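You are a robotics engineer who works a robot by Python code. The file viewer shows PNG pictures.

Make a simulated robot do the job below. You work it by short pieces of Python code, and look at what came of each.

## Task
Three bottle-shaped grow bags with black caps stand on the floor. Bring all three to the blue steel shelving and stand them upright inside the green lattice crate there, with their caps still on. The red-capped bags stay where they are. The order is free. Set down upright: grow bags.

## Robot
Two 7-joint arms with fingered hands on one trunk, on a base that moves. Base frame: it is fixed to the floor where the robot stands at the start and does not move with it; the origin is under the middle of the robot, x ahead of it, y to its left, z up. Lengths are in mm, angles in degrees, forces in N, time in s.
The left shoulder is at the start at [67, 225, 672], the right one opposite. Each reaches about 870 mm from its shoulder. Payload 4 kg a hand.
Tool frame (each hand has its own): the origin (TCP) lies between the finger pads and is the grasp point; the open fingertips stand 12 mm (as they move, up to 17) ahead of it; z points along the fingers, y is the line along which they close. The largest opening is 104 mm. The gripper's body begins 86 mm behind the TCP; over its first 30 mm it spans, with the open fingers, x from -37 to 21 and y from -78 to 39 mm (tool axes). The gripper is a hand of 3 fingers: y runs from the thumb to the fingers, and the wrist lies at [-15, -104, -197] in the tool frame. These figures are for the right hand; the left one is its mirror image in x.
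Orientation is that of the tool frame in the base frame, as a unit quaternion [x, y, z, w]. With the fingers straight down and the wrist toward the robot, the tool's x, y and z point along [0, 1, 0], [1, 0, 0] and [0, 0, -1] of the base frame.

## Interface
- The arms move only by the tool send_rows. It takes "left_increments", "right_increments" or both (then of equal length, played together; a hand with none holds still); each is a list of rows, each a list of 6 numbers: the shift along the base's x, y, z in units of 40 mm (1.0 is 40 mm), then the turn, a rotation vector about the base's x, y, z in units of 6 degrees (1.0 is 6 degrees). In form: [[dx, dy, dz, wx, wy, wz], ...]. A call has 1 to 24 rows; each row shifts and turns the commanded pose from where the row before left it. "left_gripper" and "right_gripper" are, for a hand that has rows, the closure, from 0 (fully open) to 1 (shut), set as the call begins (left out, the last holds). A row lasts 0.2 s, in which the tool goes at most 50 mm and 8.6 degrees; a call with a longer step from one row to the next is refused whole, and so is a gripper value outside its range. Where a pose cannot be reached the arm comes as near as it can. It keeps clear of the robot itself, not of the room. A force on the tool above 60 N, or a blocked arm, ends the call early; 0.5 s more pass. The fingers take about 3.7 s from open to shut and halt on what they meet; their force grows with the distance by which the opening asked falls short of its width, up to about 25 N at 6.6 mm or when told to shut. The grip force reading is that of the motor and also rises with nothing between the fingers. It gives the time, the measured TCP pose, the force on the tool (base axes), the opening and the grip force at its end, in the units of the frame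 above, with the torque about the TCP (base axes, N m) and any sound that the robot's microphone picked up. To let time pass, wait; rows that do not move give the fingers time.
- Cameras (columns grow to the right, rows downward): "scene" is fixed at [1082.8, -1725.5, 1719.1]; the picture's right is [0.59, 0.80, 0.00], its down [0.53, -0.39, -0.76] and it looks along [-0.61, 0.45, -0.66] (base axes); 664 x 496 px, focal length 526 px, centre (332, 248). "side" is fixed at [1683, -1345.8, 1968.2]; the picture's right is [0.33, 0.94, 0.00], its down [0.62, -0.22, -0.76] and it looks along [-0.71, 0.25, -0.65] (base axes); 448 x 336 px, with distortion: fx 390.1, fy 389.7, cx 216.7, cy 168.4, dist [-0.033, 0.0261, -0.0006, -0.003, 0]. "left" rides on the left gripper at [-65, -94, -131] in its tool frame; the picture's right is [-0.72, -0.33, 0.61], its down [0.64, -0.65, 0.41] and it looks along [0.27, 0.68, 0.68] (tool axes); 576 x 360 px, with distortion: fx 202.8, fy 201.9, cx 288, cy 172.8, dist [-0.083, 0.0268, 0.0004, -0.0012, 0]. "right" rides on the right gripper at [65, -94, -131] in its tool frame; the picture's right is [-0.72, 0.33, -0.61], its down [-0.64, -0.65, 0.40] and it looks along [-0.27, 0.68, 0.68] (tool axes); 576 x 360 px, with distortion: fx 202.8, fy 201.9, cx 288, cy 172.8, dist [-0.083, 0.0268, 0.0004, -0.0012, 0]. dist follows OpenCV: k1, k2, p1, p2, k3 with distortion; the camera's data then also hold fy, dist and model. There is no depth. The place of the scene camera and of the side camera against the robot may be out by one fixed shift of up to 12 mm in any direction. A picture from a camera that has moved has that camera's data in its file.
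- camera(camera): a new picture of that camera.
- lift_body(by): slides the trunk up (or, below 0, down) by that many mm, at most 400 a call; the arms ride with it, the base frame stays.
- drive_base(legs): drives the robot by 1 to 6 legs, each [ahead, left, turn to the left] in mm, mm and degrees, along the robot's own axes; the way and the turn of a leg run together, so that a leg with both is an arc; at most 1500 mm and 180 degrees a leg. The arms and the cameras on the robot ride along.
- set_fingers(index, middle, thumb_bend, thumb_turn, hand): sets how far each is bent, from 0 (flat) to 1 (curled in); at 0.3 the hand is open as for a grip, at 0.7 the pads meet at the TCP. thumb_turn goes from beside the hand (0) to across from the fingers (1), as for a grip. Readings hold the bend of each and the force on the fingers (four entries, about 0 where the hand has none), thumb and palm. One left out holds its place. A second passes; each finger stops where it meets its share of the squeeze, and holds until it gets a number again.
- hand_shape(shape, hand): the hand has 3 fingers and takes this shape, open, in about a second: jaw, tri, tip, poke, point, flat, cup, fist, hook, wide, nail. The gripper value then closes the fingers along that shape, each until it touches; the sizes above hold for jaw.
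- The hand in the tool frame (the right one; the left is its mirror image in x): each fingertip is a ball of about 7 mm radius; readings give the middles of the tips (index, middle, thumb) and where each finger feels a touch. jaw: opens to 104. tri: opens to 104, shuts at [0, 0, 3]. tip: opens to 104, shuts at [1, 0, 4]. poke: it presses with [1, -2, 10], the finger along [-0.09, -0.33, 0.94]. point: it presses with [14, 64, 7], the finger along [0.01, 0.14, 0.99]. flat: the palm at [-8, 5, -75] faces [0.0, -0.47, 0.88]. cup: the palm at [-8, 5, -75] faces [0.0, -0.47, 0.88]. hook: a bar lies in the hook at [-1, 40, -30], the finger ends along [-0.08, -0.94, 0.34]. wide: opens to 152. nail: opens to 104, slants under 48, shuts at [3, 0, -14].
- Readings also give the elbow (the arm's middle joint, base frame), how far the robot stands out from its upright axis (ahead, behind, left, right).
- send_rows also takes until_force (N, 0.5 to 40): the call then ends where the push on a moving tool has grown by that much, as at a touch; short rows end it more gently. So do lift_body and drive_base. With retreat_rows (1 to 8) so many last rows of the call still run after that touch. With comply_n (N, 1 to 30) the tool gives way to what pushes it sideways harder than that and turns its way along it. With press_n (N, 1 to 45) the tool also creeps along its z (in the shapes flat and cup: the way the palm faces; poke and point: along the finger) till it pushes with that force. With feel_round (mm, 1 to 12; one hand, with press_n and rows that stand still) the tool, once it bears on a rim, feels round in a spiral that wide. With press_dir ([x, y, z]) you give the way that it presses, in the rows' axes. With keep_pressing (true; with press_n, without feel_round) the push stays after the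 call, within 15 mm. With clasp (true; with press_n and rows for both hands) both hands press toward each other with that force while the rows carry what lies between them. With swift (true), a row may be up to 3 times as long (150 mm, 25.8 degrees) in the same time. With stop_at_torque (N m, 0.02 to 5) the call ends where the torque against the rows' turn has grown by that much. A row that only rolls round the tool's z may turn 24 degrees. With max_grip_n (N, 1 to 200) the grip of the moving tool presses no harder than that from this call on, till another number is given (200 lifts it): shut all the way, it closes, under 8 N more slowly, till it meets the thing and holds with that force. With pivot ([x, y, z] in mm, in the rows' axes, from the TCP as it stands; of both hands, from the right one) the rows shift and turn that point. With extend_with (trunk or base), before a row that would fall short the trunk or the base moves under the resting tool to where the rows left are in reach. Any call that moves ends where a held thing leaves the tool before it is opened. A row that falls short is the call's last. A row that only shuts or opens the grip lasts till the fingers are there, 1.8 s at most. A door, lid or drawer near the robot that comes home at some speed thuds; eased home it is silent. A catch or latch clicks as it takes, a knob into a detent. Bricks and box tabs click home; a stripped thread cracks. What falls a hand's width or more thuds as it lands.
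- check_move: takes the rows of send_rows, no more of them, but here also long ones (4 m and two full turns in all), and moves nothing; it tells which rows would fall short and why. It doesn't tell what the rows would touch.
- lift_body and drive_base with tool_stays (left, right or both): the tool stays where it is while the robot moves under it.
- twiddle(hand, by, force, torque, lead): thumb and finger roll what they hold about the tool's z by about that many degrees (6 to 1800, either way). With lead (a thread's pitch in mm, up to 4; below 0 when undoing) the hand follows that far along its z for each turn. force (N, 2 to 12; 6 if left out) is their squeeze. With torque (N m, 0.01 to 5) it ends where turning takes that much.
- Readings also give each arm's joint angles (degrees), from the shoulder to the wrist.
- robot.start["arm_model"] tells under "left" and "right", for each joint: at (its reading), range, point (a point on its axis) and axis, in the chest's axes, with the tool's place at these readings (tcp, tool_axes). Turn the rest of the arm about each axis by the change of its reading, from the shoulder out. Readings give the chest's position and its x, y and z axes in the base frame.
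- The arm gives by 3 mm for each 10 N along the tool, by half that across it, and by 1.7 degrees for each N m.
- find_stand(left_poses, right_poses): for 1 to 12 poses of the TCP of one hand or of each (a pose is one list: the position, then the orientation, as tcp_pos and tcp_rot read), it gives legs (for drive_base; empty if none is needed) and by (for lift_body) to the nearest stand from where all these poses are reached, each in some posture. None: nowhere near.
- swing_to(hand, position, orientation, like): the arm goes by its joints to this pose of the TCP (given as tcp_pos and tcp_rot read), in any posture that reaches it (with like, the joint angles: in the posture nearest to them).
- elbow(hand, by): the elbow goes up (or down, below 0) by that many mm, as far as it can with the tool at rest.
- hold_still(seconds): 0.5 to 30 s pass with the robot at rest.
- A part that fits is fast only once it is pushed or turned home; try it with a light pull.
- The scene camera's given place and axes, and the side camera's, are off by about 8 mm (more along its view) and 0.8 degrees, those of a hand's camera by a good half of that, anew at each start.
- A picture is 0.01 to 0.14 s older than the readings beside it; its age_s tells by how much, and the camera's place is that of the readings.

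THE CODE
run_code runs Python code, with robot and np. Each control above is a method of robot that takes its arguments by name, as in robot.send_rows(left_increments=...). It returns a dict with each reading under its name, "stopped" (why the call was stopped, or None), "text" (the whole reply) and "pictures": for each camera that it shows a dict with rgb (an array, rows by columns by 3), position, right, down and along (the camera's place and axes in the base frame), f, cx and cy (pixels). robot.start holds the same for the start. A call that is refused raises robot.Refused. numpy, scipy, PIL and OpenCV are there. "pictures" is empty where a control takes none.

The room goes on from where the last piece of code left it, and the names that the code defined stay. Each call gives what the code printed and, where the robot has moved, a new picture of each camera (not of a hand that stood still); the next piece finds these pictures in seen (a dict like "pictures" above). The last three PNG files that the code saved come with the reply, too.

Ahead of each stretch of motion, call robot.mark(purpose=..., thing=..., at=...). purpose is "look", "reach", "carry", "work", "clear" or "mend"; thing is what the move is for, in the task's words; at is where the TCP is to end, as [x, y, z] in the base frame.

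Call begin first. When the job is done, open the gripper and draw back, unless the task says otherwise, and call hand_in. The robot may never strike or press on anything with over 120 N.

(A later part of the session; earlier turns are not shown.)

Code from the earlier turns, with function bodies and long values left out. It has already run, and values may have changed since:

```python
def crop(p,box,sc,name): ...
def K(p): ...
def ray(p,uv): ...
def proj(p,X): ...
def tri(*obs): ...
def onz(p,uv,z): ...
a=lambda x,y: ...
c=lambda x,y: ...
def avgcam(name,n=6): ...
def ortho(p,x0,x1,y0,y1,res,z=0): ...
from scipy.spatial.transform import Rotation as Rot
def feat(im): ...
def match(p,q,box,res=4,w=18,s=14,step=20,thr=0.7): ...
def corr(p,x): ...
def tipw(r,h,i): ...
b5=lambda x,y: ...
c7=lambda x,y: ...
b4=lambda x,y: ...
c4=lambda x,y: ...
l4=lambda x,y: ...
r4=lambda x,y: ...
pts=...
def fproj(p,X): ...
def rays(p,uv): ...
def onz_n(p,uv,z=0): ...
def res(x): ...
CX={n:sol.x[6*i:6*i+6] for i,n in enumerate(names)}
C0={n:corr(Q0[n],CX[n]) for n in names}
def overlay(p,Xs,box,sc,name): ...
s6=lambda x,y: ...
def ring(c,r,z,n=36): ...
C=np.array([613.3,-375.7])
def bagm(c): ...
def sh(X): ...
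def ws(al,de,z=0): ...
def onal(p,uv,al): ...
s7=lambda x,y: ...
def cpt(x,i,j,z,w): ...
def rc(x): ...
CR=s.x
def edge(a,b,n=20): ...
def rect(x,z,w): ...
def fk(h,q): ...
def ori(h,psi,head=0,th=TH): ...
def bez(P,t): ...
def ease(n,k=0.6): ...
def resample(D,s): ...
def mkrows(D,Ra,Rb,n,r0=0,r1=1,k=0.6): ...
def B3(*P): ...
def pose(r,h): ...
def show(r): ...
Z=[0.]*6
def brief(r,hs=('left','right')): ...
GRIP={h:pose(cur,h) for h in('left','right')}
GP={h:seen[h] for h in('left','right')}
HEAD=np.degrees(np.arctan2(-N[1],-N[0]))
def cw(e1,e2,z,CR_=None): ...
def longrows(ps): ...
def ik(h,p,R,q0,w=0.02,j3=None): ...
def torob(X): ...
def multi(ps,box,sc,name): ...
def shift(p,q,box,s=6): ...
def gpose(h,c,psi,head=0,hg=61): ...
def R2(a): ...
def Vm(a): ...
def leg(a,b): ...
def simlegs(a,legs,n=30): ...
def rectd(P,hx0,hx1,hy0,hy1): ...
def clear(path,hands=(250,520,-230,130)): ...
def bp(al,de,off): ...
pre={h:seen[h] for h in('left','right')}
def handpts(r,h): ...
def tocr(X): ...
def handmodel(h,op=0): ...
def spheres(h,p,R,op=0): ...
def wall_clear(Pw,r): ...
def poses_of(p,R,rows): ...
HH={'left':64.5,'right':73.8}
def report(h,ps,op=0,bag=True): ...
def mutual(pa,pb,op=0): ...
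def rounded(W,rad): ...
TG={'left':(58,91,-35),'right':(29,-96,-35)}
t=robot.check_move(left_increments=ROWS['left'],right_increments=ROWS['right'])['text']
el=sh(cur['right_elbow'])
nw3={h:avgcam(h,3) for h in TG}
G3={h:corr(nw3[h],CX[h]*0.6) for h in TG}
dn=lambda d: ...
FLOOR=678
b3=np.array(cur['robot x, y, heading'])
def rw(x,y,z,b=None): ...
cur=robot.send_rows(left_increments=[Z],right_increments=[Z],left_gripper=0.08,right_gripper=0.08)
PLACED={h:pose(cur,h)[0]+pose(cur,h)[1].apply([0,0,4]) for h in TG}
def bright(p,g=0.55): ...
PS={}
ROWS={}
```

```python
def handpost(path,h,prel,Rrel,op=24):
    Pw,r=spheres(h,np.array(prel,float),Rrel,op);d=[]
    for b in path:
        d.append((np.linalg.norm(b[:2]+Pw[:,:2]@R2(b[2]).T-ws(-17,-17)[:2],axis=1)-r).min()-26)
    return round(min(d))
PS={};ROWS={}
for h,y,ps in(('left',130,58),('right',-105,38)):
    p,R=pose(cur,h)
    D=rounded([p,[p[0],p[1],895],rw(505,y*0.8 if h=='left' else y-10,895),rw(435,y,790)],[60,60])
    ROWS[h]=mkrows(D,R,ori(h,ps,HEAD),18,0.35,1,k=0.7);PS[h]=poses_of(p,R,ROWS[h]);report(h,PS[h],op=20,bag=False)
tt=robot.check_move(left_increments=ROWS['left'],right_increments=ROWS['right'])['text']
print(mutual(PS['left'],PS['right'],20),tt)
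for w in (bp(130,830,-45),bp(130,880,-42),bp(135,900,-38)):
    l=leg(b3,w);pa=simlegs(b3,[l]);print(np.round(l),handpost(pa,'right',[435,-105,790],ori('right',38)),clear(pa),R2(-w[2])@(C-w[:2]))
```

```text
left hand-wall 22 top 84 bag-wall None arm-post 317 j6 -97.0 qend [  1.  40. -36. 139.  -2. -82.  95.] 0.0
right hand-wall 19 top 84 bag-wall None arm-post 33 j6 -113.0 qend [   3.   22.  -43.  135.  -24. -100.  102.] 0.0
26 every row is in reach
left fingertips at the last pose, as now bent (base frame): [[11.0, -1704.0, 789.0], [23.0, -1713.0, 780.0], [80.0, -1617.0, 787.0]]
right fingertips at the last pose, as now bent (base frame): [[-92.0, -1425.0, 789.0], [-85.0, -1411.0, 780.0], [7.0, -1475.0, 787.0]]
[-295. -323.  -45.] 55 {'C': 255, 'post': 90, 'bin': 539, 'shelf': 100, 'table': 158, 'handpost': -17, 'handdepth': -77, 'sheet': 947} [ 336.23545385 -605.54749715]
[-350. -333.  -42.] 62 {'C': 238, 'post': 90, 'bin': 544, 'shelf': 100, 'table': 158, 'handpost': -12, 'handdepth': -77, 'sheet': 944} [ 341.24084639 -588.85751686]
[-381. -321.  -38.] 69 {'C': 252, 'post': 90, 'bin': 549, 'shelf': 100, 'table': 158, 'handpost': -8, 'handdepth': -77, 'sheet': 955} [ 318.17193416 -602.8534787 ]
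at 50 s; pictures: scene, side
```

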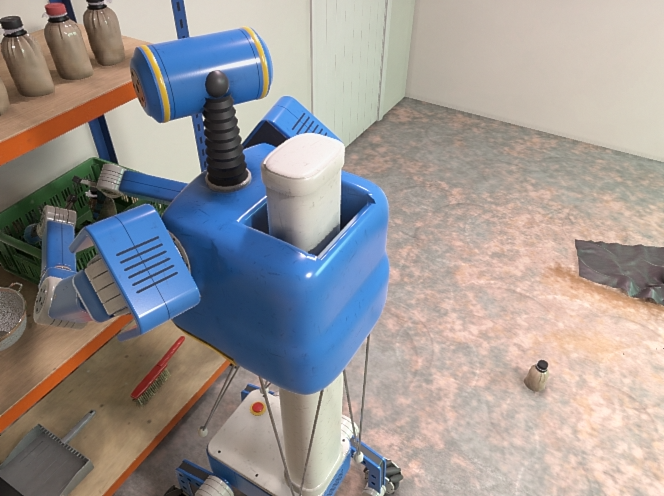

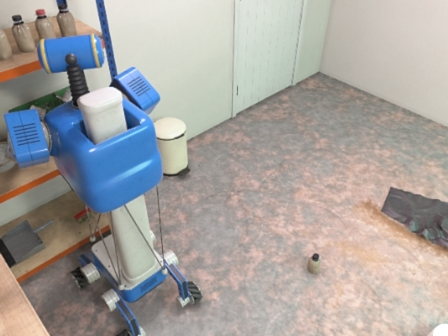

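```python
PS={};ROWS={}
for h,x,y,ps in(('left',460,115,58),('right',435,-110,38)):
    p,R=pose(cur,h)
    D=rounded([p,[p[0],p[1],893],rw(505 if h=='left' else 515,y*0.85 if h=='left' else y-15,890),rw(x,y,790 if h=='right' else 805)],[60,55])
    ROWS[h]=mkrows(D,R,ori(h,ps,HEAD),18,0.35,1,k=0.7);PS[h]=poses_of(p,R,ROWS[h]);report(h,PS[h],op=20,bag=False)
tt=robot.check_move(left_increments=ROWS['left'],right_increments=ROWS['right'])['text']
m=mutual(PS['left'],PS['right'],20);print(m,tt)
assert 'every row is in reach' in tt and m>18
cur=robot.send_rows(left_increments=ROWS['left'],right_increments=ROWS['right']);brief(cur)
b3=np.array(cur['robot x, y, heading'])
def rel(h):
    p,R=pose(cur,h);b=cur['robot x, y, heading'];Rb=Rot.from_euler('z',-b[2],degrees=True);return Rb.apply(p-[b[0],b[1],0]),Rb*R
WC=bp(120,880,-43);l=leg(b3,WC);pa=simlegs(b3,[l])
print(l,[handpost(pa,h,*rel(h)) for h in TG],R2(-WC[2])@(C-WC[:2]))
for h in TG:
    e=R2(-b3[2])@(np.array(cur[h+'_elbow'][:2])-b3[:2]);print(h,'elbow',e,max(sh(b[:2]+R2(b[2])@e)[0] for b in pa))
```

```text
left hand-wall 22 top 87 bag-wall None arm-post 317 j6 -97.0 qend [  8.  37. -36. 137.   1. -85.  94.] 0.0
right hand-wall 19 top 86 bag-wall None arm-post 33 j6 -111.0 qend [  2.  22. -42. 135. -24. -99. 101.] 0.0
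20 every row is in reach
left fingertips at the last pose, as now bent (base frame): [[-18.0, -1700.0, 804.0], [-6.0, -1708.0, 796.0], [51.0, -1613.0, 802.0]]
right fingertips at the last pose, as now bent (base frame): [[-95.0, -1420.0, 789.0], [-87.0, -1407.0, 780.0], [5.0, -1470.0, 786.0]]
t 54.3 stopped None base [402.3, -1378.2, -157.8] chest [403.5, -1377.5, 1119.5] out [524.0, 341.0, 481.0, 399.0]
left {'tcp_pos': [20.4, -1659.5, 805.5], 'tcp_rot': [0.919, -0.295, -0.249, -0.079], 'wrist_force': [0.0, 0.5, -0.2], 'ft_torque': [0.02, -0.02, 0.03], 'grip_width': 93.5, 'grip_force': 0.0, 'bend': [0.34, 0.33, 0.34, 0.98], 'finger forces': [0.1, 0.1, 0.0, 0.0, 0.0, 0.0], 'fingertips': [[-5.2, 54.8, 3.8], [11.5, 55.4, 4.2], [0.7, -56.5, 2.9]], 'joint angles': [7.7, 37.3, -35.6, 136.7, 0.7, -85.2, 94.2], 'elbow': [427.6, -1799.9, 860.6]}
right {'tcp_pos': [-43.1, -1439.9, 789.4], 'tcp_rot': [-0.486, 0.834, -0.129, -0.226], 'wrist_force': [0.5, 0.5, 0.0], 'ft_torque': [-0.03, -0.02, 0.01], 'grip_width': 94.9, 'grip_force': 0.1, 'bend': [0.34, 0.33, 0.33, 0.98], 'finger forces': [0.0, 0.0, 0.1, 0.0, 0.0, 0.1], 'fingertips': [[6.4, 54.0, 3.9], [-10.2, 55.4, 4.0], [0.2, -56.4, 2.8]], 'joint angles': [1.8, 21.9, -41.1, 135.2, -24.0, -98.7, 100.3], 'elbow': [183.9, -1114.9, 815.9]}
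[-343.74209818761125, -345.87419481279704, -42.80490619124615] [151, 56] [ 344.64571347 -575.49865126]
left elbow [135.91093401 399.99899752] 710.0
right elbow [ 102.72465655 -326.30215282] -16.0
at 54 s; pictures: scene, right, left, side
```

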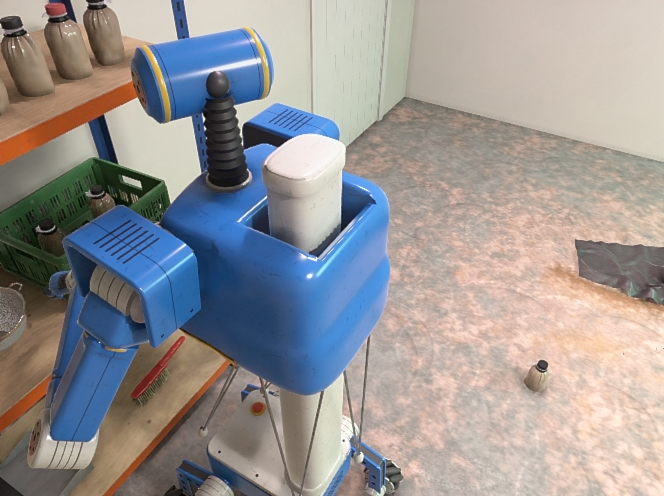

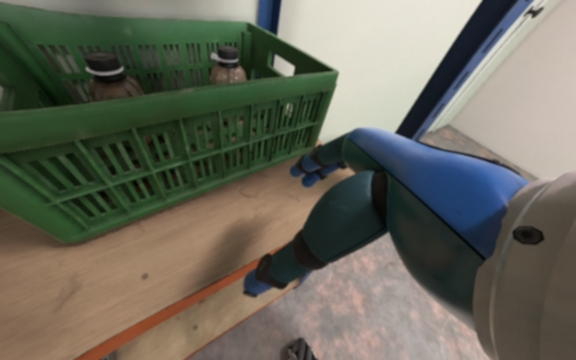

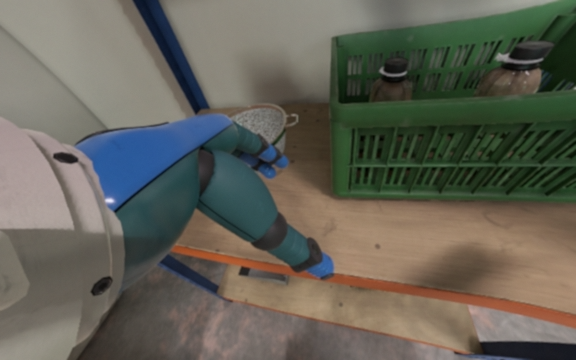

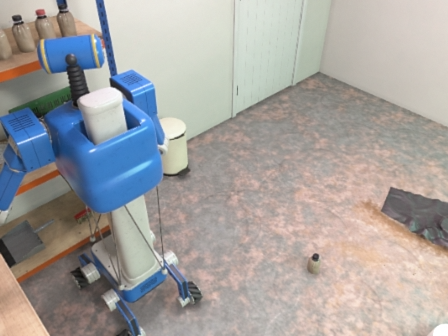

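```python
G4={h:corr(seen[h],CX[h]*0.6) for h in TG}
print([tocr(tri((G4['left'],a_),(G4['right'],b_))[0]).round() for a_,b_ in[((396,61),(101,56)),((534,45),(228,49))]])
robot.mark(purpose='reach',thing='third black-capped grow bag on the floor',at=[float(C[0]),float(C[1]),66.])
cur=robot.drive_base(legs=[l]);brief(cur)
b4_=np.array(cur['robot x, y, heading']);print(R2(-b4_[2])@(C-b4_[:2]))
p,R=pose(cur,'right')
for dz in (350,380):
  for psi in (-10,10,30):
    g,Rg=gpose('right',C,psi,b4_[2],62);g=g+[0,0,dz]
    rows=mkrows(B3(p,g+[0,0,330],g+[0,0,200],g),R,Rg,20,0,0.7,k=0.8)
    print(dz,psi,robot.check_move(right_increments=rows)['text'].split('right fingertips')[0].strip());report('right',poses_of(p,R,rows),bag=False)
```

```text
[array([[ 92., -34., 813.]]), array([[-100.,  -44.,  811.]])]
t 57.3 stopped None base [730.6, -1032.1, 159.6] chest [729.9, -1034.1, 1119.9] out [524.0, 337.0, 482.0, 398.0]
left {'tcp_pos': [257.7, -983.4, 803.5], 'tcp_rot': [0.751, -0.608, -0.201, -0.164], 'wrist_force': [1.0, -0.5, 0.3], 'ft_torque': [0.02, -0.02, 0.0], 'grip_width': 93.5, 'grip_force': 0.1, 'bend': [0.34, 0.33, 0.34, 0.98], 'finger forces': [0.0, 0.0, 0.0, 0.1, 0.0, 0.0], 'fingertips': [[-5.2, 54.8, 3.8], [11.5, 55.4, 4.2], [0.7, -56.5, 2.9]], 'joint angles': [7.7, 37.4, -35.5, 136.7, 0.7, -85.3, 94.2], 'elbow': [460.9, -1365.0, 861.9]}
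right {'tcp_pos': [357.5, -780.2, 790.0], 'tcp_rot': [-0.151, 0.954, -0.04, -0.257], 'wrist_force': [-0.9, 0.0, 0.1], 'ft_torque': [0.0, -0.02, -0.02], 'grip_width': 94.9, 'grip_force': 0.1, 'bend': [0.34, 0.33, 0.33, 0.98], 'finger forces': [0.1, 0.1, 0.1, 0.0, 0.1, 0.1], 'fingertips': [[6.4, 54.0, 3.9], [-10.2, 55.4, 4.0], [0.2, -56.4, 2.8]], 'joint angles': [2.0, 21.8, -41.2, 135.0, -24.0, -98.7, 100.3], 'elbow': [744.2, -691.3, 815.4]}
[ 338.74586923 -574.34439675]
350 -10 every row is in reach
right hand-wall 784 top 189 bag-wall None arm-post 690 j6 -99.0 qend [ -5.  24.  -2.  44. -44. -29. 153.] 0.0
350 10 every row is in reach
right hand-wall 784 top 189 bag-wall None arm-post 690 j6 -98.0 qend [ -5.  17.  26.  40. -44.  -1. 114.] 0.0
350 30 every row is in reach
right hand-wall 784 top 189 bag-wall None arm-post 690 j6 -98.0 qend [-0. 32. -7. 22. -3. 19. 91.] 0.0
380 -10 every row is in reach
right hand-wall 784 top 189 bag-wall None arm-post 690 j6 -100.0 qend [-11.  24.   1.  58. -35. -34. 142.] 0.0
380 10 every row is in reach
right hand-wall 784 top 189 bag-wall None arm-post 690 j6 -99.0 qend [-13.  23.  11.  54. -29. -11. 115.] 0.0
380 30 every row is in reach
right hand-wall 784 top 189 bag-wall None arm-post 690 j6 -98.0 qend [-11.  36.  -8.  44.   4.   7.  91.] 0.0
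at 57 s; pictures: scene, right, left, side
```

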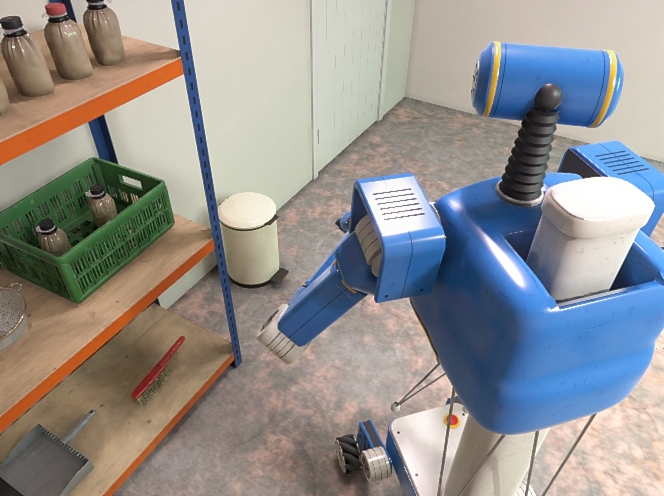

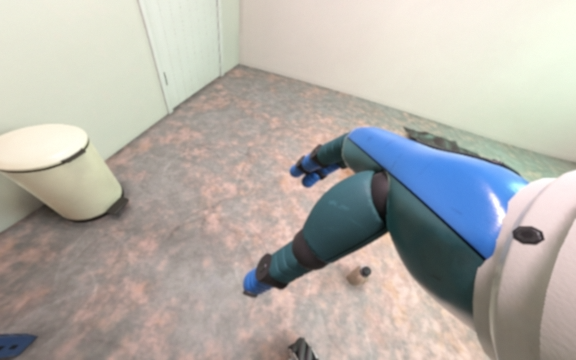

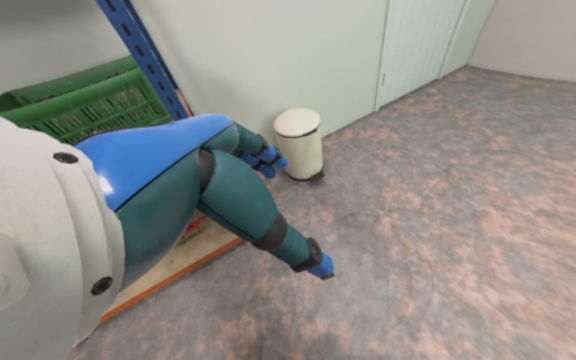

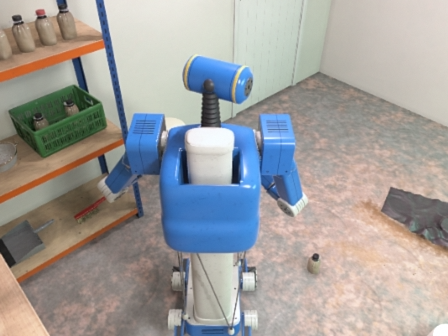

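```python
cur=robot.lift_body(by=-370);brief(cur,('right',))
pr=corr(avgcam('right',4),CX['right']*0.8)
print([onz(C0[n],uv,135.3) for n,uv in pts['C']])
u=proj(pr,[*C,70])[0].astype(int);print(u)
overlay(pr,ring(C,18,135,16)+ring(C,34,5,16),(u[0]-50,u[1]-50,u[0]+50,u[1]+50),8,'a.png')
overlay(corr(avgcam('side',4),CX['side']),ring(C,18,135,16)+ring(C,34,5,16),(295,245,335,285),16,'b.png')
pl=corr(pre['left'],CX['left']*0.6);u=proj(pl,[*C,70])[0].astype(int)
overlay(pl,ring(C,18,135,16)+ring(C,34,5,16),(u[0]-30,u[1]-30,u[0]+30,u[1]+30),10,'c.png')
```

```text
t 62.3 stopped None base [730.4, -1032.0, 159.6] chest [731.1, -1032.7, 749.1] out [523.0, 337.0, 481.0, 398.0]
right {'tcp_pos': [357.6, -780.8, 419.7], 'tcp_rot': [-0.151, 0.953, -0.04, -0.258], 'wrist_force': [0.8, -0.2, -1.3], 'ft_torque': [0.03, 0.02, -0.02], 'grip_width': 94.9, 'grip_force': 0.1, 'bend': [0.34, 0.33, 0.33, 0.98], 'finger forces': [0.1, 0.0, 0.0, 0.0, 0.0, 0.1], 'fingertips': [[6.4, 54.0, 3.9], [-10.2, 55.4, 4.0], [0.2, -56.4, 2.8]], 'joint angles': [2.1, 21.7, -41.1, 135.1, -23.9, -98.9, 100.2], 'elbow': [746.0, -693.7, 445.4]}
[array([ 613.1, -377. ,  135.3]), array([ 615.3, -378.6,  135.3]), array([ 611.8, -374.1,  135.3])]
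[411 237]
at 62 s; pictures: scene, right, left, side, a.png, b.png, c.png
```

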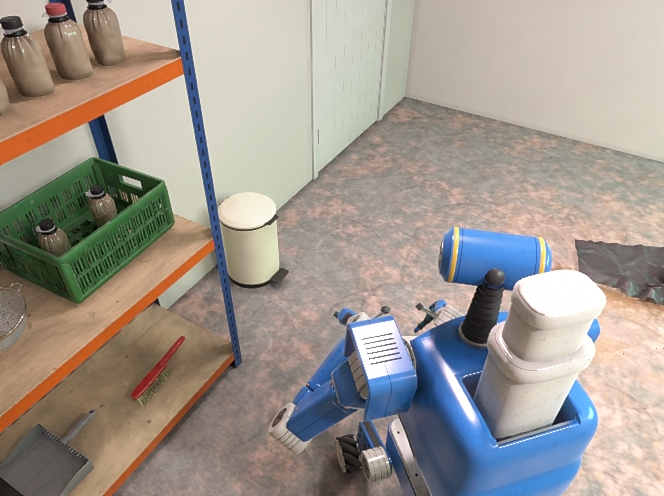

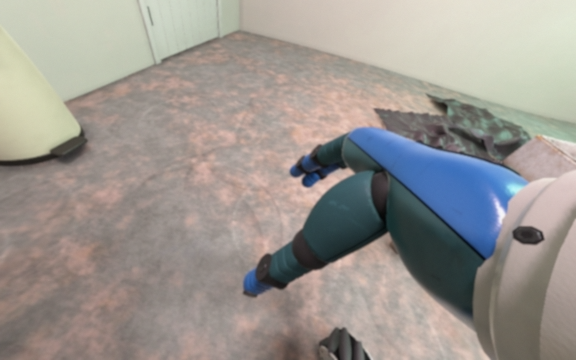

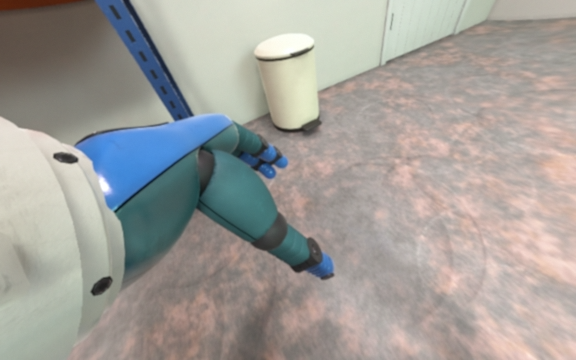

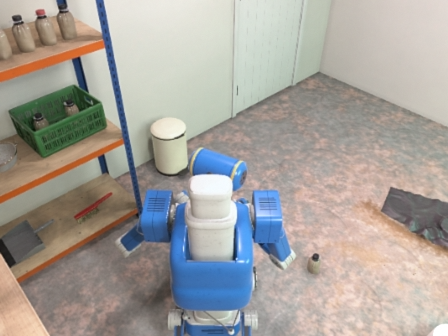

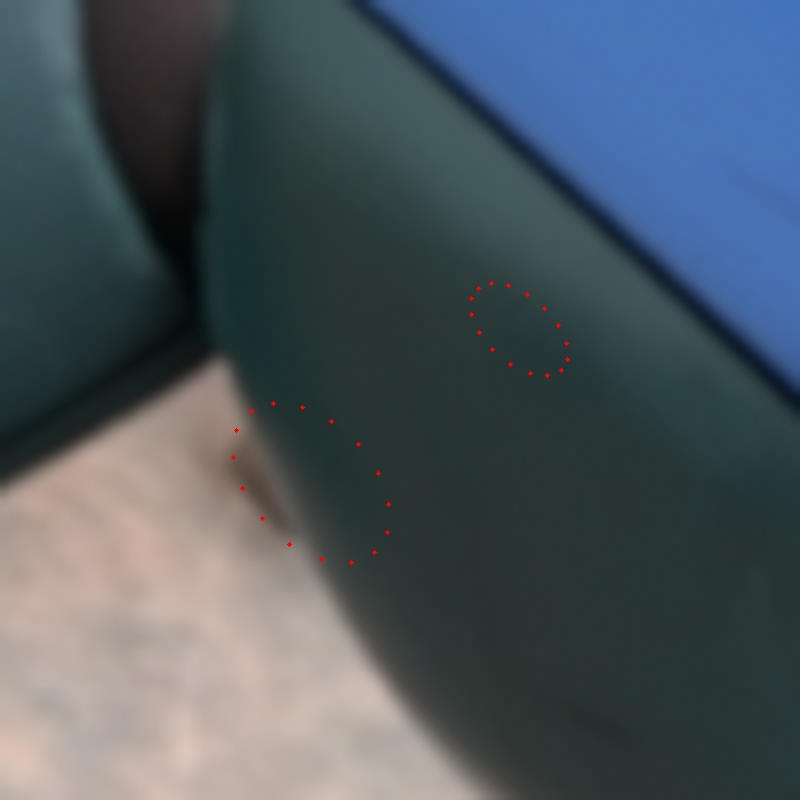

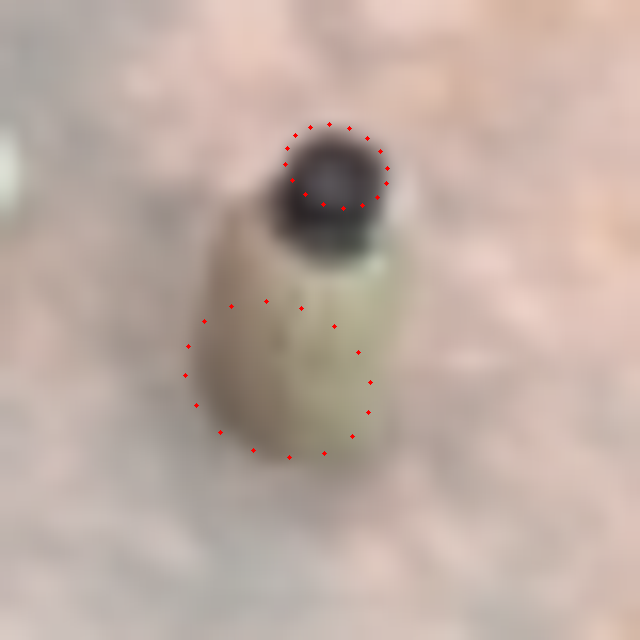

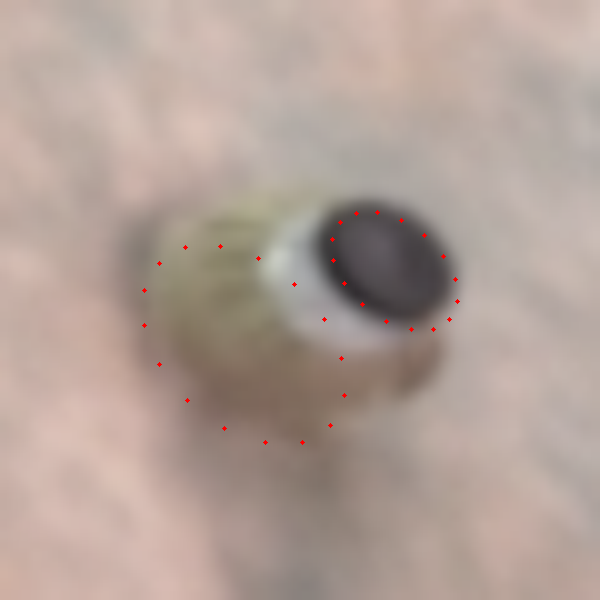

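```python
C=np.array([615.5,-375.])
b4_=np.array(cur['robot x, y, heading'])
p,R=pose(cur,'right')
g,Rg=gpose('right',C,18,b4_[2],62)
rows=mkrows(B3(p,[g[0]-90,g[1]-60,400],g+[0,0,230],g),R,Rg,22,0,0.7,k=0.8)
ps=poses_of(p,R,rows)
def bagclear(h,ps,c_,z0,op):
    d=[]
    for p_,R_ in ps:
        Pw,r=spheres(h,p_,R_,op);rad=np.linalg.norm(Pw[:,:2]-np.array(c_)[:2],axis=1)
        d.append((np.minimum(np.hypot(np.maximum(rad-35,0),np.maximum(Pw[:,2]-z0-92,0)),np.hypot(np.maximum(rad-19,0),np.maximum(Pw[:,2]-z0-136,0)))-r).min())
    return np.round(d)
print(bagclear('right',ps,C,0,24));report('right',ps,bag=False)
tt=robot.check_move(right_increments=rows)['text'];print(tt)
assert 'every row is in reach' in tt and bagclear('right',ps,C,0,24)[:-3].min()>3
cur=robot.send_rows(right_increments=rows,right_gripper=0);brief(cur,('right',));print(g)
pr=corr(avgcam('right',2),CX['right']*0.6)
overlay(pr,ring(C,18,135)+ring(C,34,62)+ring(C,34,5),(200,100,370,330),4,'a.png')
```

```text
[493. 485. 472. 455. 433. 408. 380. 349. 317. 283. 250. 216. 183. 149.
 115.  81.  51.  30.  29.  16.  13.   6.   6.]
right hand-wall 775 top 560 bag-wall None arm-post 690 j6 -99.0 qend [-11.  26.   9.  47. -19.  -2. 102.] 0.0
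every row is in reach
right fingertips at the last pose, as now bent (base frame): [[612.0, -319.0, 65.0], [627.0, -319.0, 56.0], [613.0, -430.0, 62.0]]
t 67.1 stopped None base [730.4, -1032.0, 159.6] chest [730.4, -1033.7, 749.3] out [523.0, 337.0, 481.0, 662.0]
right {'tcp_pos': [617.8, -375.2, 66.0], 'tcp_rot': [0.02, 0.966, 0.005, -0.259], 'wrist_force': [0.1, 0.2, 0.0], 'ft_torque': [-0.01, 0.0, -0.01], 'grip_width': 99.5, 'grip_force': 0.0, 'bend': [0.31, 0.3, 0.32, 0.97], 'finger forces': [0.0, 0.1, 0.0, 0.0, 0.0, 0.0], 'fingertips': [[6.1, 58.7, 3.4], [-12.0, 59.0, 4.4], [0.2, -59.9, 1.8]], 'joint angles': [-11.6, 25.6, 9.4, 47.9, -17.5, -1.4, 100.9], 'elbow': [827.1, -675.9, 466.4]}
[ 616.63297991 -375.04748593   65.96410162]
at 67 s; pictures: scene, right, side, a.png
```

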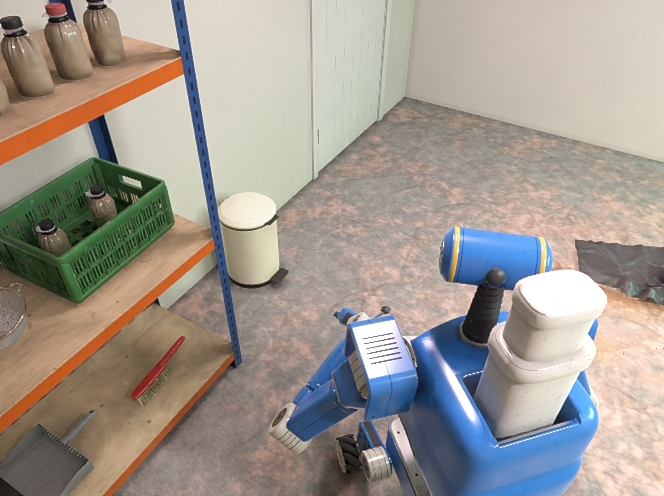

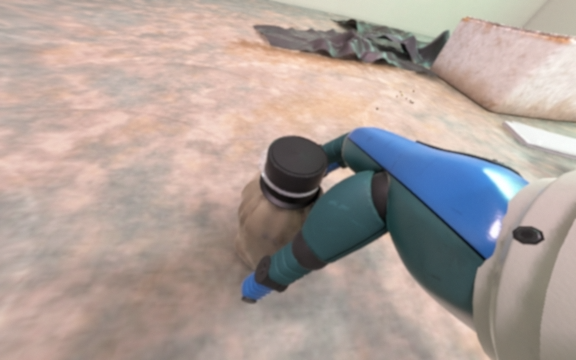

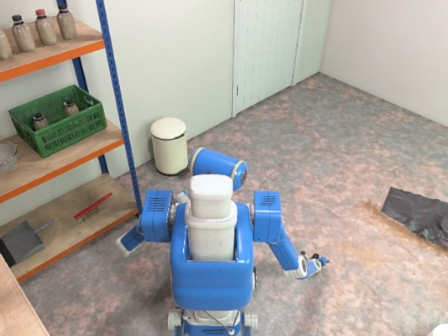

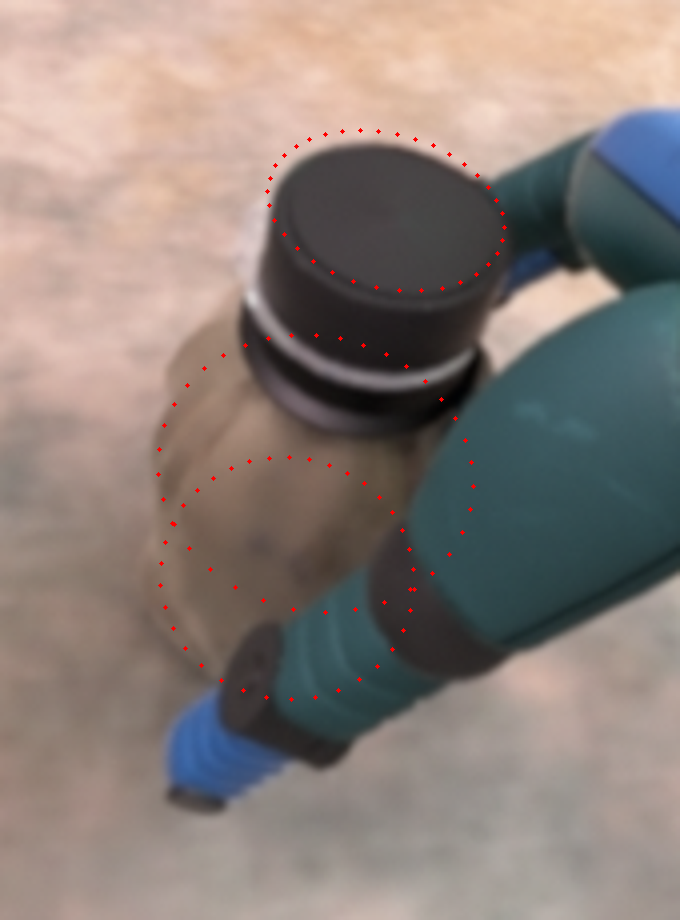

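```python
cur=robot.send_rows(right_increments=[Z]*6,right_gripper=1,max_grip_n=15);brief(cur,('right',))
GRIP['right']=pose(cur,'right');GP['right']=robot.camera(camera='right')['pictures']['right'];HH['right']=GRIP['right'][0][2]
def held():
    ff=cur['right_finger forces'];return cur['stopped'] is None and 45<cur['right_grip_width']<62 and ff[0]>2 and ff[1]>2 and ff[4]>9
if held():
    robot.mark(purpose='carry',thing='third black-capped grow bag into the green lattice crate',at=[float(x) for x in cw(-3,-30,FLOOR+HH['right'])])
    cur=robot.lift_body(by=370);brief(cur,('right',))
if held():
    b4_=np.array(cur['robot x, y, heading']);p,R=pose(cur,'right')
    rows=mkrows(B3(p,rw(440,-430,720,b4_),rw(440,-115,800,b4_)),R,ori('right',40,b4_[2]),20,0.1,1)
    ps=poses_of(p,R,rows);m=mutual([pose(cur,'left')]*len(ps),ps,20);report('right',ps)
    tt=robot.check_move(right_increments=rows)['text'];print(m,tt)
    assert 'every row is in reach' in tt and m>20
    cur=robot.send_rows(right_increments=rows);brief(cur)
b4_=np.array(cur['robot x, y, heading'])
for w in (bp(275,448,0),bp(290,448,0)):
    l=leg(b4_,w);pa=simlegs(b4_,[l]);print(np.round(l),handpost(pa,'right',*rel('right'),op=5),handpost(pa,'left',*rel('left')),clear(pa))
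    e=R2(-b4_[2])@(np.array(cur['left_elbow'][:2])-b4_[:2]);print([sh(b[:2]+R2(b[2])@e)[:2].tolist() for b in pa[-10::3]])
multi([GP['right'],avgcam('right',2)],(220,120,350,290),4,'a.png')
```

```text
t 71.2 stopped None base [730.4, -1032.0, 159.6] chest [730.4, -1033.4, 749.3] out [523.0, 337.0, 481.0, 650.0]
right {'tcp_pos': [618.0, -372.6, 64.9], 'tcp_rot': [0.02, 0.965, 0.005, -0.26], 'wrist_force': [0.5, 0.4, 0.6], 'mean force': [-0.04, 0.03, 0.05], 'ft_torque': [0.03, -0.01, 0.03], 'grip_width': 55.0, 'grip_force': 14.5, 'bend': [0.54, 0.55, 0.45, 0.99], 'finger forces': [7.3, 3.9, 0.0, 0.0, 11.3, 0.0], 'fingertips': [[6.9, 27.5, 4.0], [-11.2, 28.6, 3.6], [0.5, -40.8, 4.1]], 'touch': [[5.6, 22.5, 3.2], [-10.9, 21.9, 2.2], [-0.5, -36.3, 3.6]], 'joint angles': [-11.4, 25.6, 9.5, 47.6, -17.5, -1.5, 100.8], 'elbow': [825.3, -673.2, 462.8]}
t 76.3 stopped None base [730.4, -1032.0, 159.6] chest [730.0, -1031.1, 1120.6] out [523.0, 337.0, 480.0, 650.0]
right {'tcp_pos': [617.8, -373.5, 435.8], 'tcp_rot': [0.02, 0.965, 0.005, -0.26], 'wrist_force': [0.6, -0.4, -2.7], 'ft_torque': [0.01, -0.03, -0.03], 'grip_width': 54.6, 'grip_force': 15.3, 'bend': [0.54, 0.55, 0.45, 0.99], 'finger forces': [7.2, 3.7, 0.0, 0.0, 11.2, 0.0], 'fingertips': [[6.9, 27.5, 4.0], [-10.9, 27.2, 3.9], [0.5, -40.8, 4.1]], 'touch': [[6.1, 22.7, 3.1], [-11.4, 21.4, 2.8], [0.3, -34.7, 4.0]], 'joint angles': [-11.4, 25.6, 9.6, 47.6, -16.5, -1.4, 99.7], 'elbow': [827.8, -678.0, 835.5]}
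right hand-wall 794 top 179 bag-wall 787 arm-post 699 j6 -94.0 qend [ -4.  13. -34. 136. -26. -94.  87.] 0.0
70 every row is in reach
right fingertips at the last pose, as now bent (base frame): [[341.0, -748.0, 799.0], [356.0, -744.0, 790.0], [369.0, -811.0, 796.0]]
t 81.3 stopped None base [730.4, -1032.0, 159.7] chest [729.4, -1033.7, 1119.2] out [523.0, 337.0, 482.0, 380.0]
left {'tcp_pos': [257.9, -983.2, 805.5], 'tcp_rot': [0.75, -0.608, -0.202, -0.163], 'wrist_force': [1.0, 0.1, -0.5], 'ft_torque': [0.0, 0.01, -0.01], 'grip_width': 93.5, 'grip_force': 0.1, 'bend': [0.34, 0.33, 0.34, 0.98], 'finger forces': [0.0, 0.0, 0.0, 0.1, 0.1, 0.1], 'fingertips': [[-5.2, 54.8, 3.8], [11.5, 55.4, 4.2], [0.7, -56.5, 2.9]], 'joint angles': [7.7, 37.4, -35.5, 136.8, 0.7, -85.3, 94.3], 'elbow': [460.8, -1363.0, 862.6]}
right {'tcp_pos': [358.0, -770.7, 799.0], 'tcp_rot': [-0.164, 0.952, -0.043, -0.253], 'wrist_force': [-0.1, 0.2, -2.1], 'ft_torque': [0.03, -0.01, 0.03], 'grip_width': 54.6, 'grip_force': 14.6, 'bend': [0.54, 0.55, 0.45, 0.99], 'finger forces': [7.3, 3.9, 0.0, 0.1, 11.2, 0.0], 'fingertips': [[6.9, 27.5, 4.0], [-10.9, 27.2, 3.9], [0.5, -40.8, 4.1]], 'touch': [[5.9, 23.8, 4.0], [-11.2, 22.5, 3.0], [0.1, -35.2, 4.8]], 'joint angles': [-1.0, 18.0, -35.9, 136.5, -23.9, -96.7, 92.1], 'elbow': [755.3, -713.9, 810.5]}
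[351. 313.  43.] 43 145 {'C': 225, 'post': 93, 'bin': 522, 'shelf': 106, 'table': 195, 'handpost': -28, 'handdepth': -72, 'sheet': 928}
[[553.0, 340.0], [594.0, 327.0], [636.0, 317.0], [679.0, 310.0]]
[346. 327.  43.] 50 148 {'C': 225, 'post': 93, 'bin': 531, 'shelf': 106, 'table': 180, 'handpost': -20, 'handdepth': -72, 'sheet': 928}
[[563.0, 339.0], [606.0, 326.0], [650.0, 316.0], [694.0, 310.0]]
at 81 s; pictures: scene, right, left, side, a.png
```

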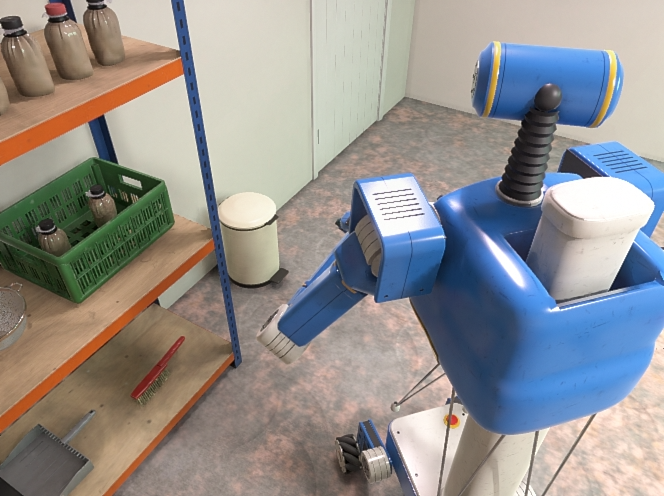

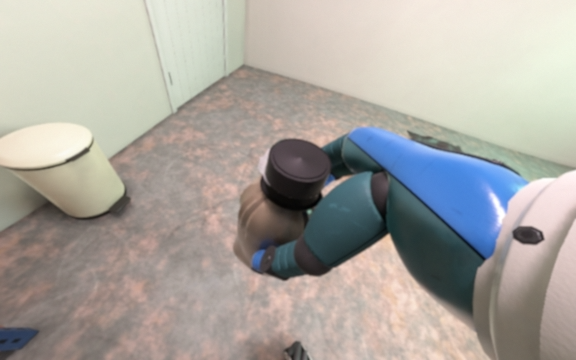

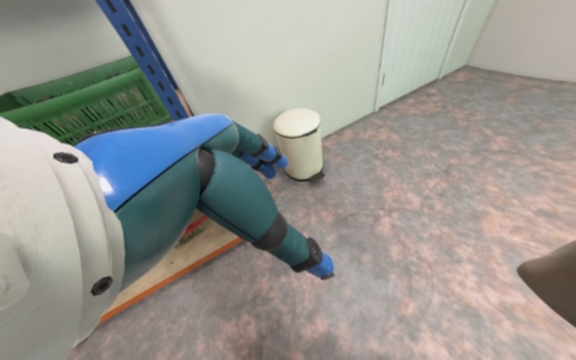

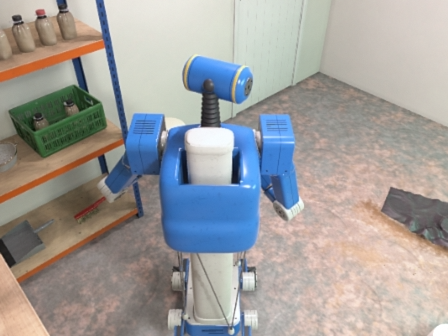

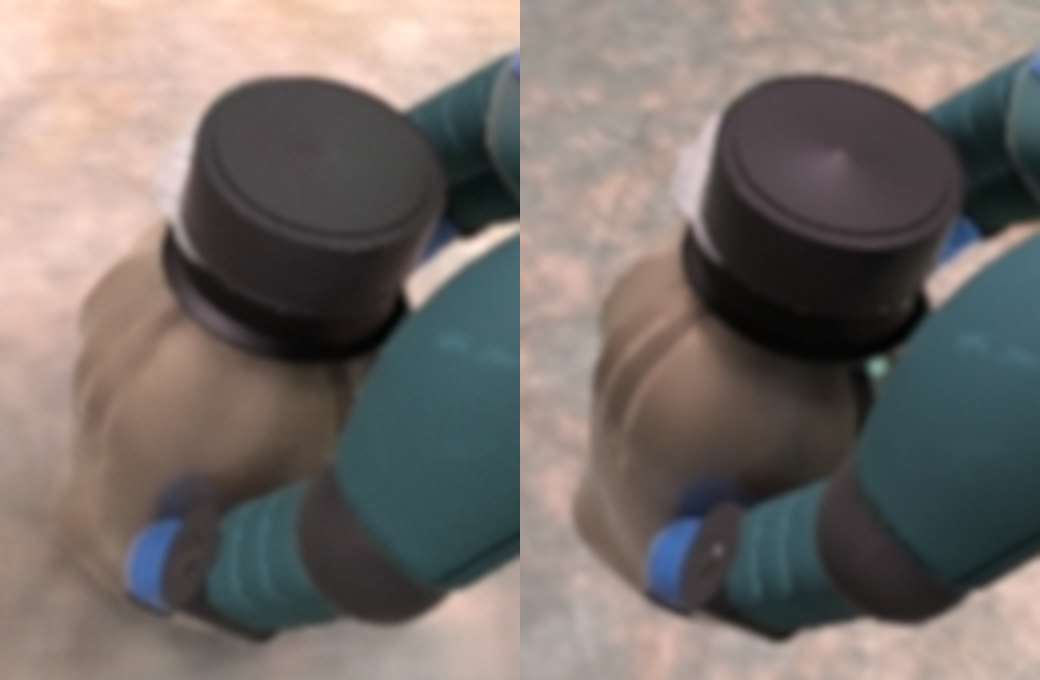

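```python
cur=robot.drive_base(legs=[leg(b4_,bp(290,450,0))]);brief(cur,('right',))
b3=np.array(cur['robot x, y, heading']);print(sh(b3))
NB=[cw(92,-34,0),cw(-97,-39,0)]
BO=np.array([0,-6.5,4])
p,R=pose(cur,'right');c0=tocr(p)[0];zt=833+HH['right']+36
for psi,e2 in[(40,-30),(50,-30),(58,-30),(50,-20)]:
    Rt=ori('right',psi,HEAD);off=Rt.apply(BO)*[1,1,0]
    D=rounded([p,cw(c0[0]+8,c0[1]-70,zt),cw(-2,e2,zt)-off,cw(-2,e2,FLOOR+HH['right']+8)-off],[50,85])
    rows=mkrows(D,R,Rt,22,0.15,0.7,k=0.7);ps=poses_of(p,R,rows);report('right',ps);report('right',ps[-1:],op=24)
    print(psi,e2,[bagclear('right',ps,n_,FLOOR,24).min() for n_ in NB],mutual([pose(cur,'left')]*len(ps),ps,20),robot.check_move(right_increments=rows)['text'].split('right fingertips')[0])
pr=bright(corr(avgcam('right',2),CX['right']*0.6),0.7)
overlay(pr,rect(CR,CR[6],10)+sum([ring(n_,18,FLOOR+135,16) for n_ in NB],[]),(0,0,400,300),3,'a.png')
```

```text
t 84.7 stopped None base [397.9, -1361.6, -158.2] chest [397.2, -1362.0, 1120.2] out [523.0, 337.0, 482.0, 380.0]
right {'tcp_pos': [-53.5, -1414.6, 799.3], 'tcp_rot': [-0.493, 0.831, -0.131, -0.221], 'wrist_force': [0.0, 0.3, -2.1], 'ft_torque': [0.01, -0.02, 0.02], 'grip_width': 54.6, 'grip_force': 14.9, 'bend': [0.54, 0.55, 0.45, 0.99], 'finger forces': [7.3, 3.8, 0.0, 0.1, 11.2, 0.0], 'fingertips': [[6.9, 27.5, 4.0], [-10.9, 27.2, 3.9], [0.5, -40.8, 4.1]], 'touch': [[6.5, 22.7, 3.1], [-11.0, 22.1, 2.7], [0.1, -35.0, 3.8]], 'joint angles': [-1.1, 18.0, -36.0, 136.5, -24.0, -96.7, 92.1], 'elbow': [204.1, -1103.7, 809.8]}
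[ 294.  446. -158.]
right hand-wall 30 top 45 bag-wall 34 arm-post 72 j6 -115.0 qend [ 42.   4. -18.  61. -14. -64.  91.] 0.0
right hand-wall 30 top 228 bag-wall 63 arm-post 72 j6 -64.0 qend [ 43.   7. -24.  61. -10. -64.  95.] 0.0
40 -30 [np.float64(18.0), np.float64(-11.0)] 70 every row is in reach

right hand-wall 31 top 45 bag-wall 34 arm-post 56 j6 -114.0 qend [ 41.   6. -17.  62.  -6. -58.  79.] 0.0
right hand-wall 31 top 228 bag-wall 62 arm-post 54 j6 -59.0 qend [ 42.  10. -24.  63.  -1. -59.  84.] 0.0
50 -30 [np.float64(27.0), np.float64(-10.0)] 70 every row is in reach

right hand-wall 32 top 45 bag-wall 34 arm-post 43 j6 -113.0 qend [ 41.   7. -15.  62.   2. -55.  68.] 0.0
right hand-wall 32 top 228 bag-wall 61 arm-post 39 j6 -54.0 qend [ 42.  12. -23.  62.   7. -54.  74.] 0.0
58 -30 [np.float64(34.0), np.float64(-1.0)] 70 every row is in reach

right hand-wall 24 top 45 bag-wall 34 arm-post 57 j6 -114.0 qend [ 39.   6. -17.  66.  -6. -60.  79.] 0.0
right hand-wall 24 top 228 bag-wall 72 arm-post 54 j6 -60.0 qend [ 40.  10. -24.  66.  -2. -60.  84.] 0.0
50 -20 [np.float64(33.0), np.float64(-11.0)] 70 every row is in reach
at 85 s; pictures: scene, right, left, side, a.png
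```

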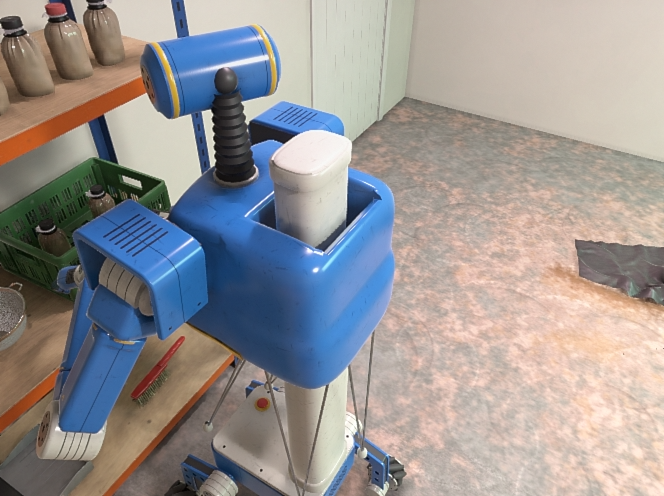

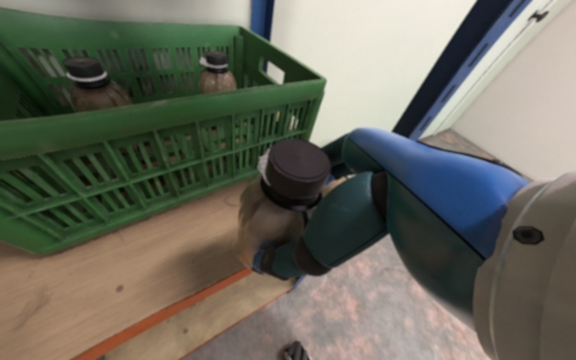

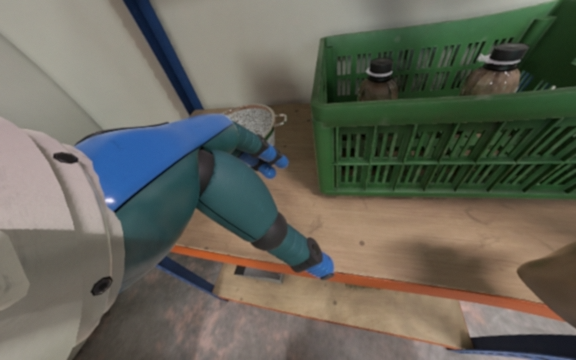

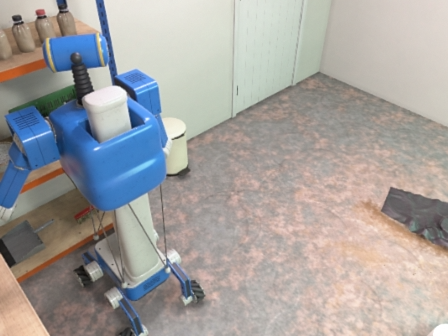

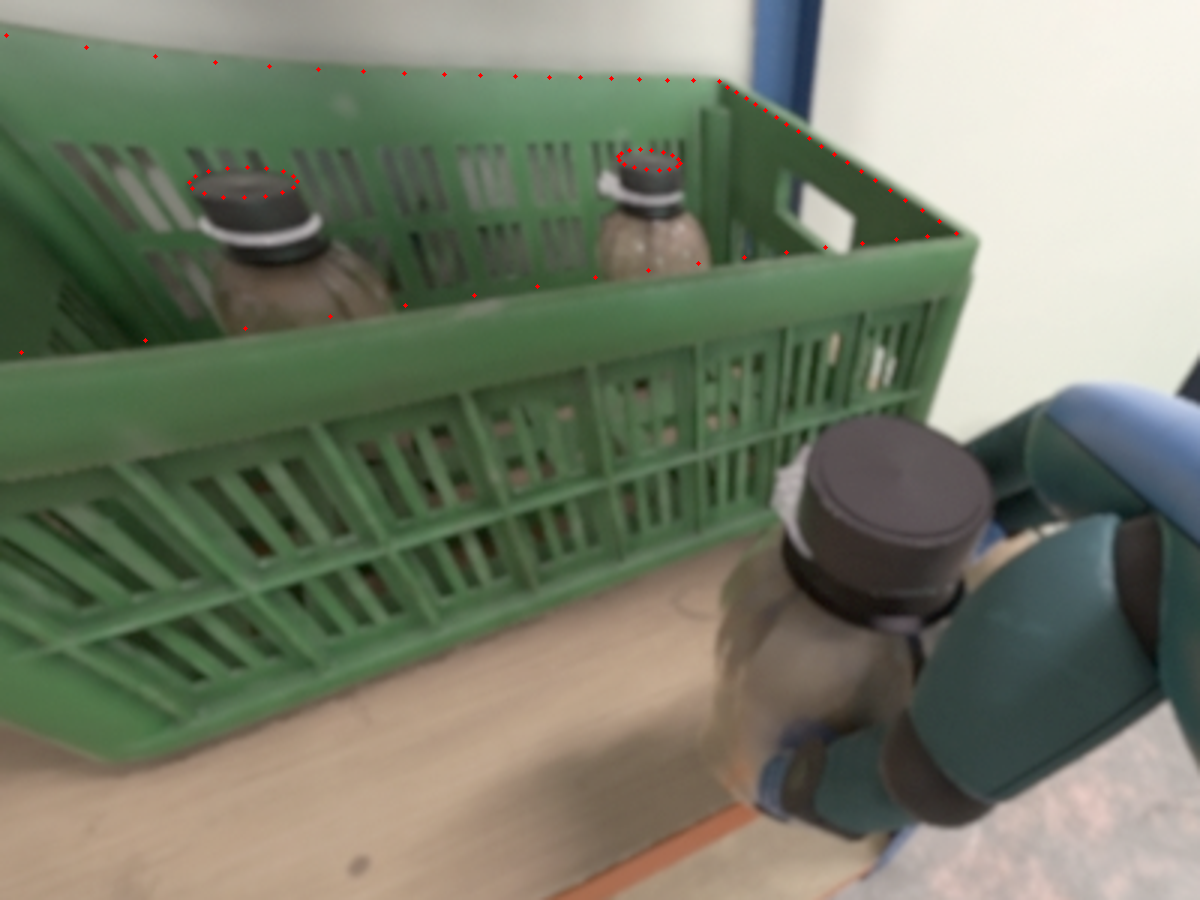

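```python
best=[]
for psi in range(0,85,5):
    Rt=ori('right',psi,HEAD);off=Rt.apply(BO)*[1,1,0]
    for e1 in range(-20,31,4):
        for e2 in range(-80,31,5):
            g=cw(e1,e2,FLOOR+HH['right'])-off
            pp=[(g+[0,0,z],Rt) for z in(0,20,40)]
            nb=min(bagclear('right',pp,n_,FLOOR,op).min() for n_ in NB for op in(20,))
            w=wall_clear(*spheres('right',g,Rt,20)).min()
            bb=min(np.linalg.norm(cw(e1,e2,0)-n_) for n_ in NB)-72
            best.append((min(nb,w,bb),psi,e1,e2,nb,round(w),round(bb)))
best.sort(reverse=True)
for psi in range(0,85,5): print(np.round([b for b in best if b[1]==psi][0]))
```

```text
[13.  0. -4. 10. 13. 13. 33.]
[11.  5.  4.  5. 11. 12. 24.]
[ 9. 10.  8.  5. 11.  9. 21.]
[ 9. 15. 12.  0. 10.  9. 15.]
[ 7. 20. 16. -5.  7. 10.  9.]
[ 7. 25. 16. -5.  7.  8.  9.]
[ 6. 30. 16. -5.  6.  7.  9.]
[  6.  35.   0. -80.   6.   9.  31.]
[  7.  40.   0. -75.   7.  10.  29.]
[  7.  45.   4. -60.   7.  21.  20.]
[  9.  50.   8. -50.   9.  27.  14.]
[ 10.  55.   8. -50.  10.  24.  14.]
[ 11.  60.   8. -55.  11.  16.  15.]
[ 11.  65.  12. -10.  11.  18.  12.]
[13. 70. 12. -5. 14. 18. 13.]
[15. 75. 12.  0. 15. 18. 15.]
[16. 80. 12.  5. 16. 19. 17.]
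at 85 s; pictures: none, as the robot has not moved
```

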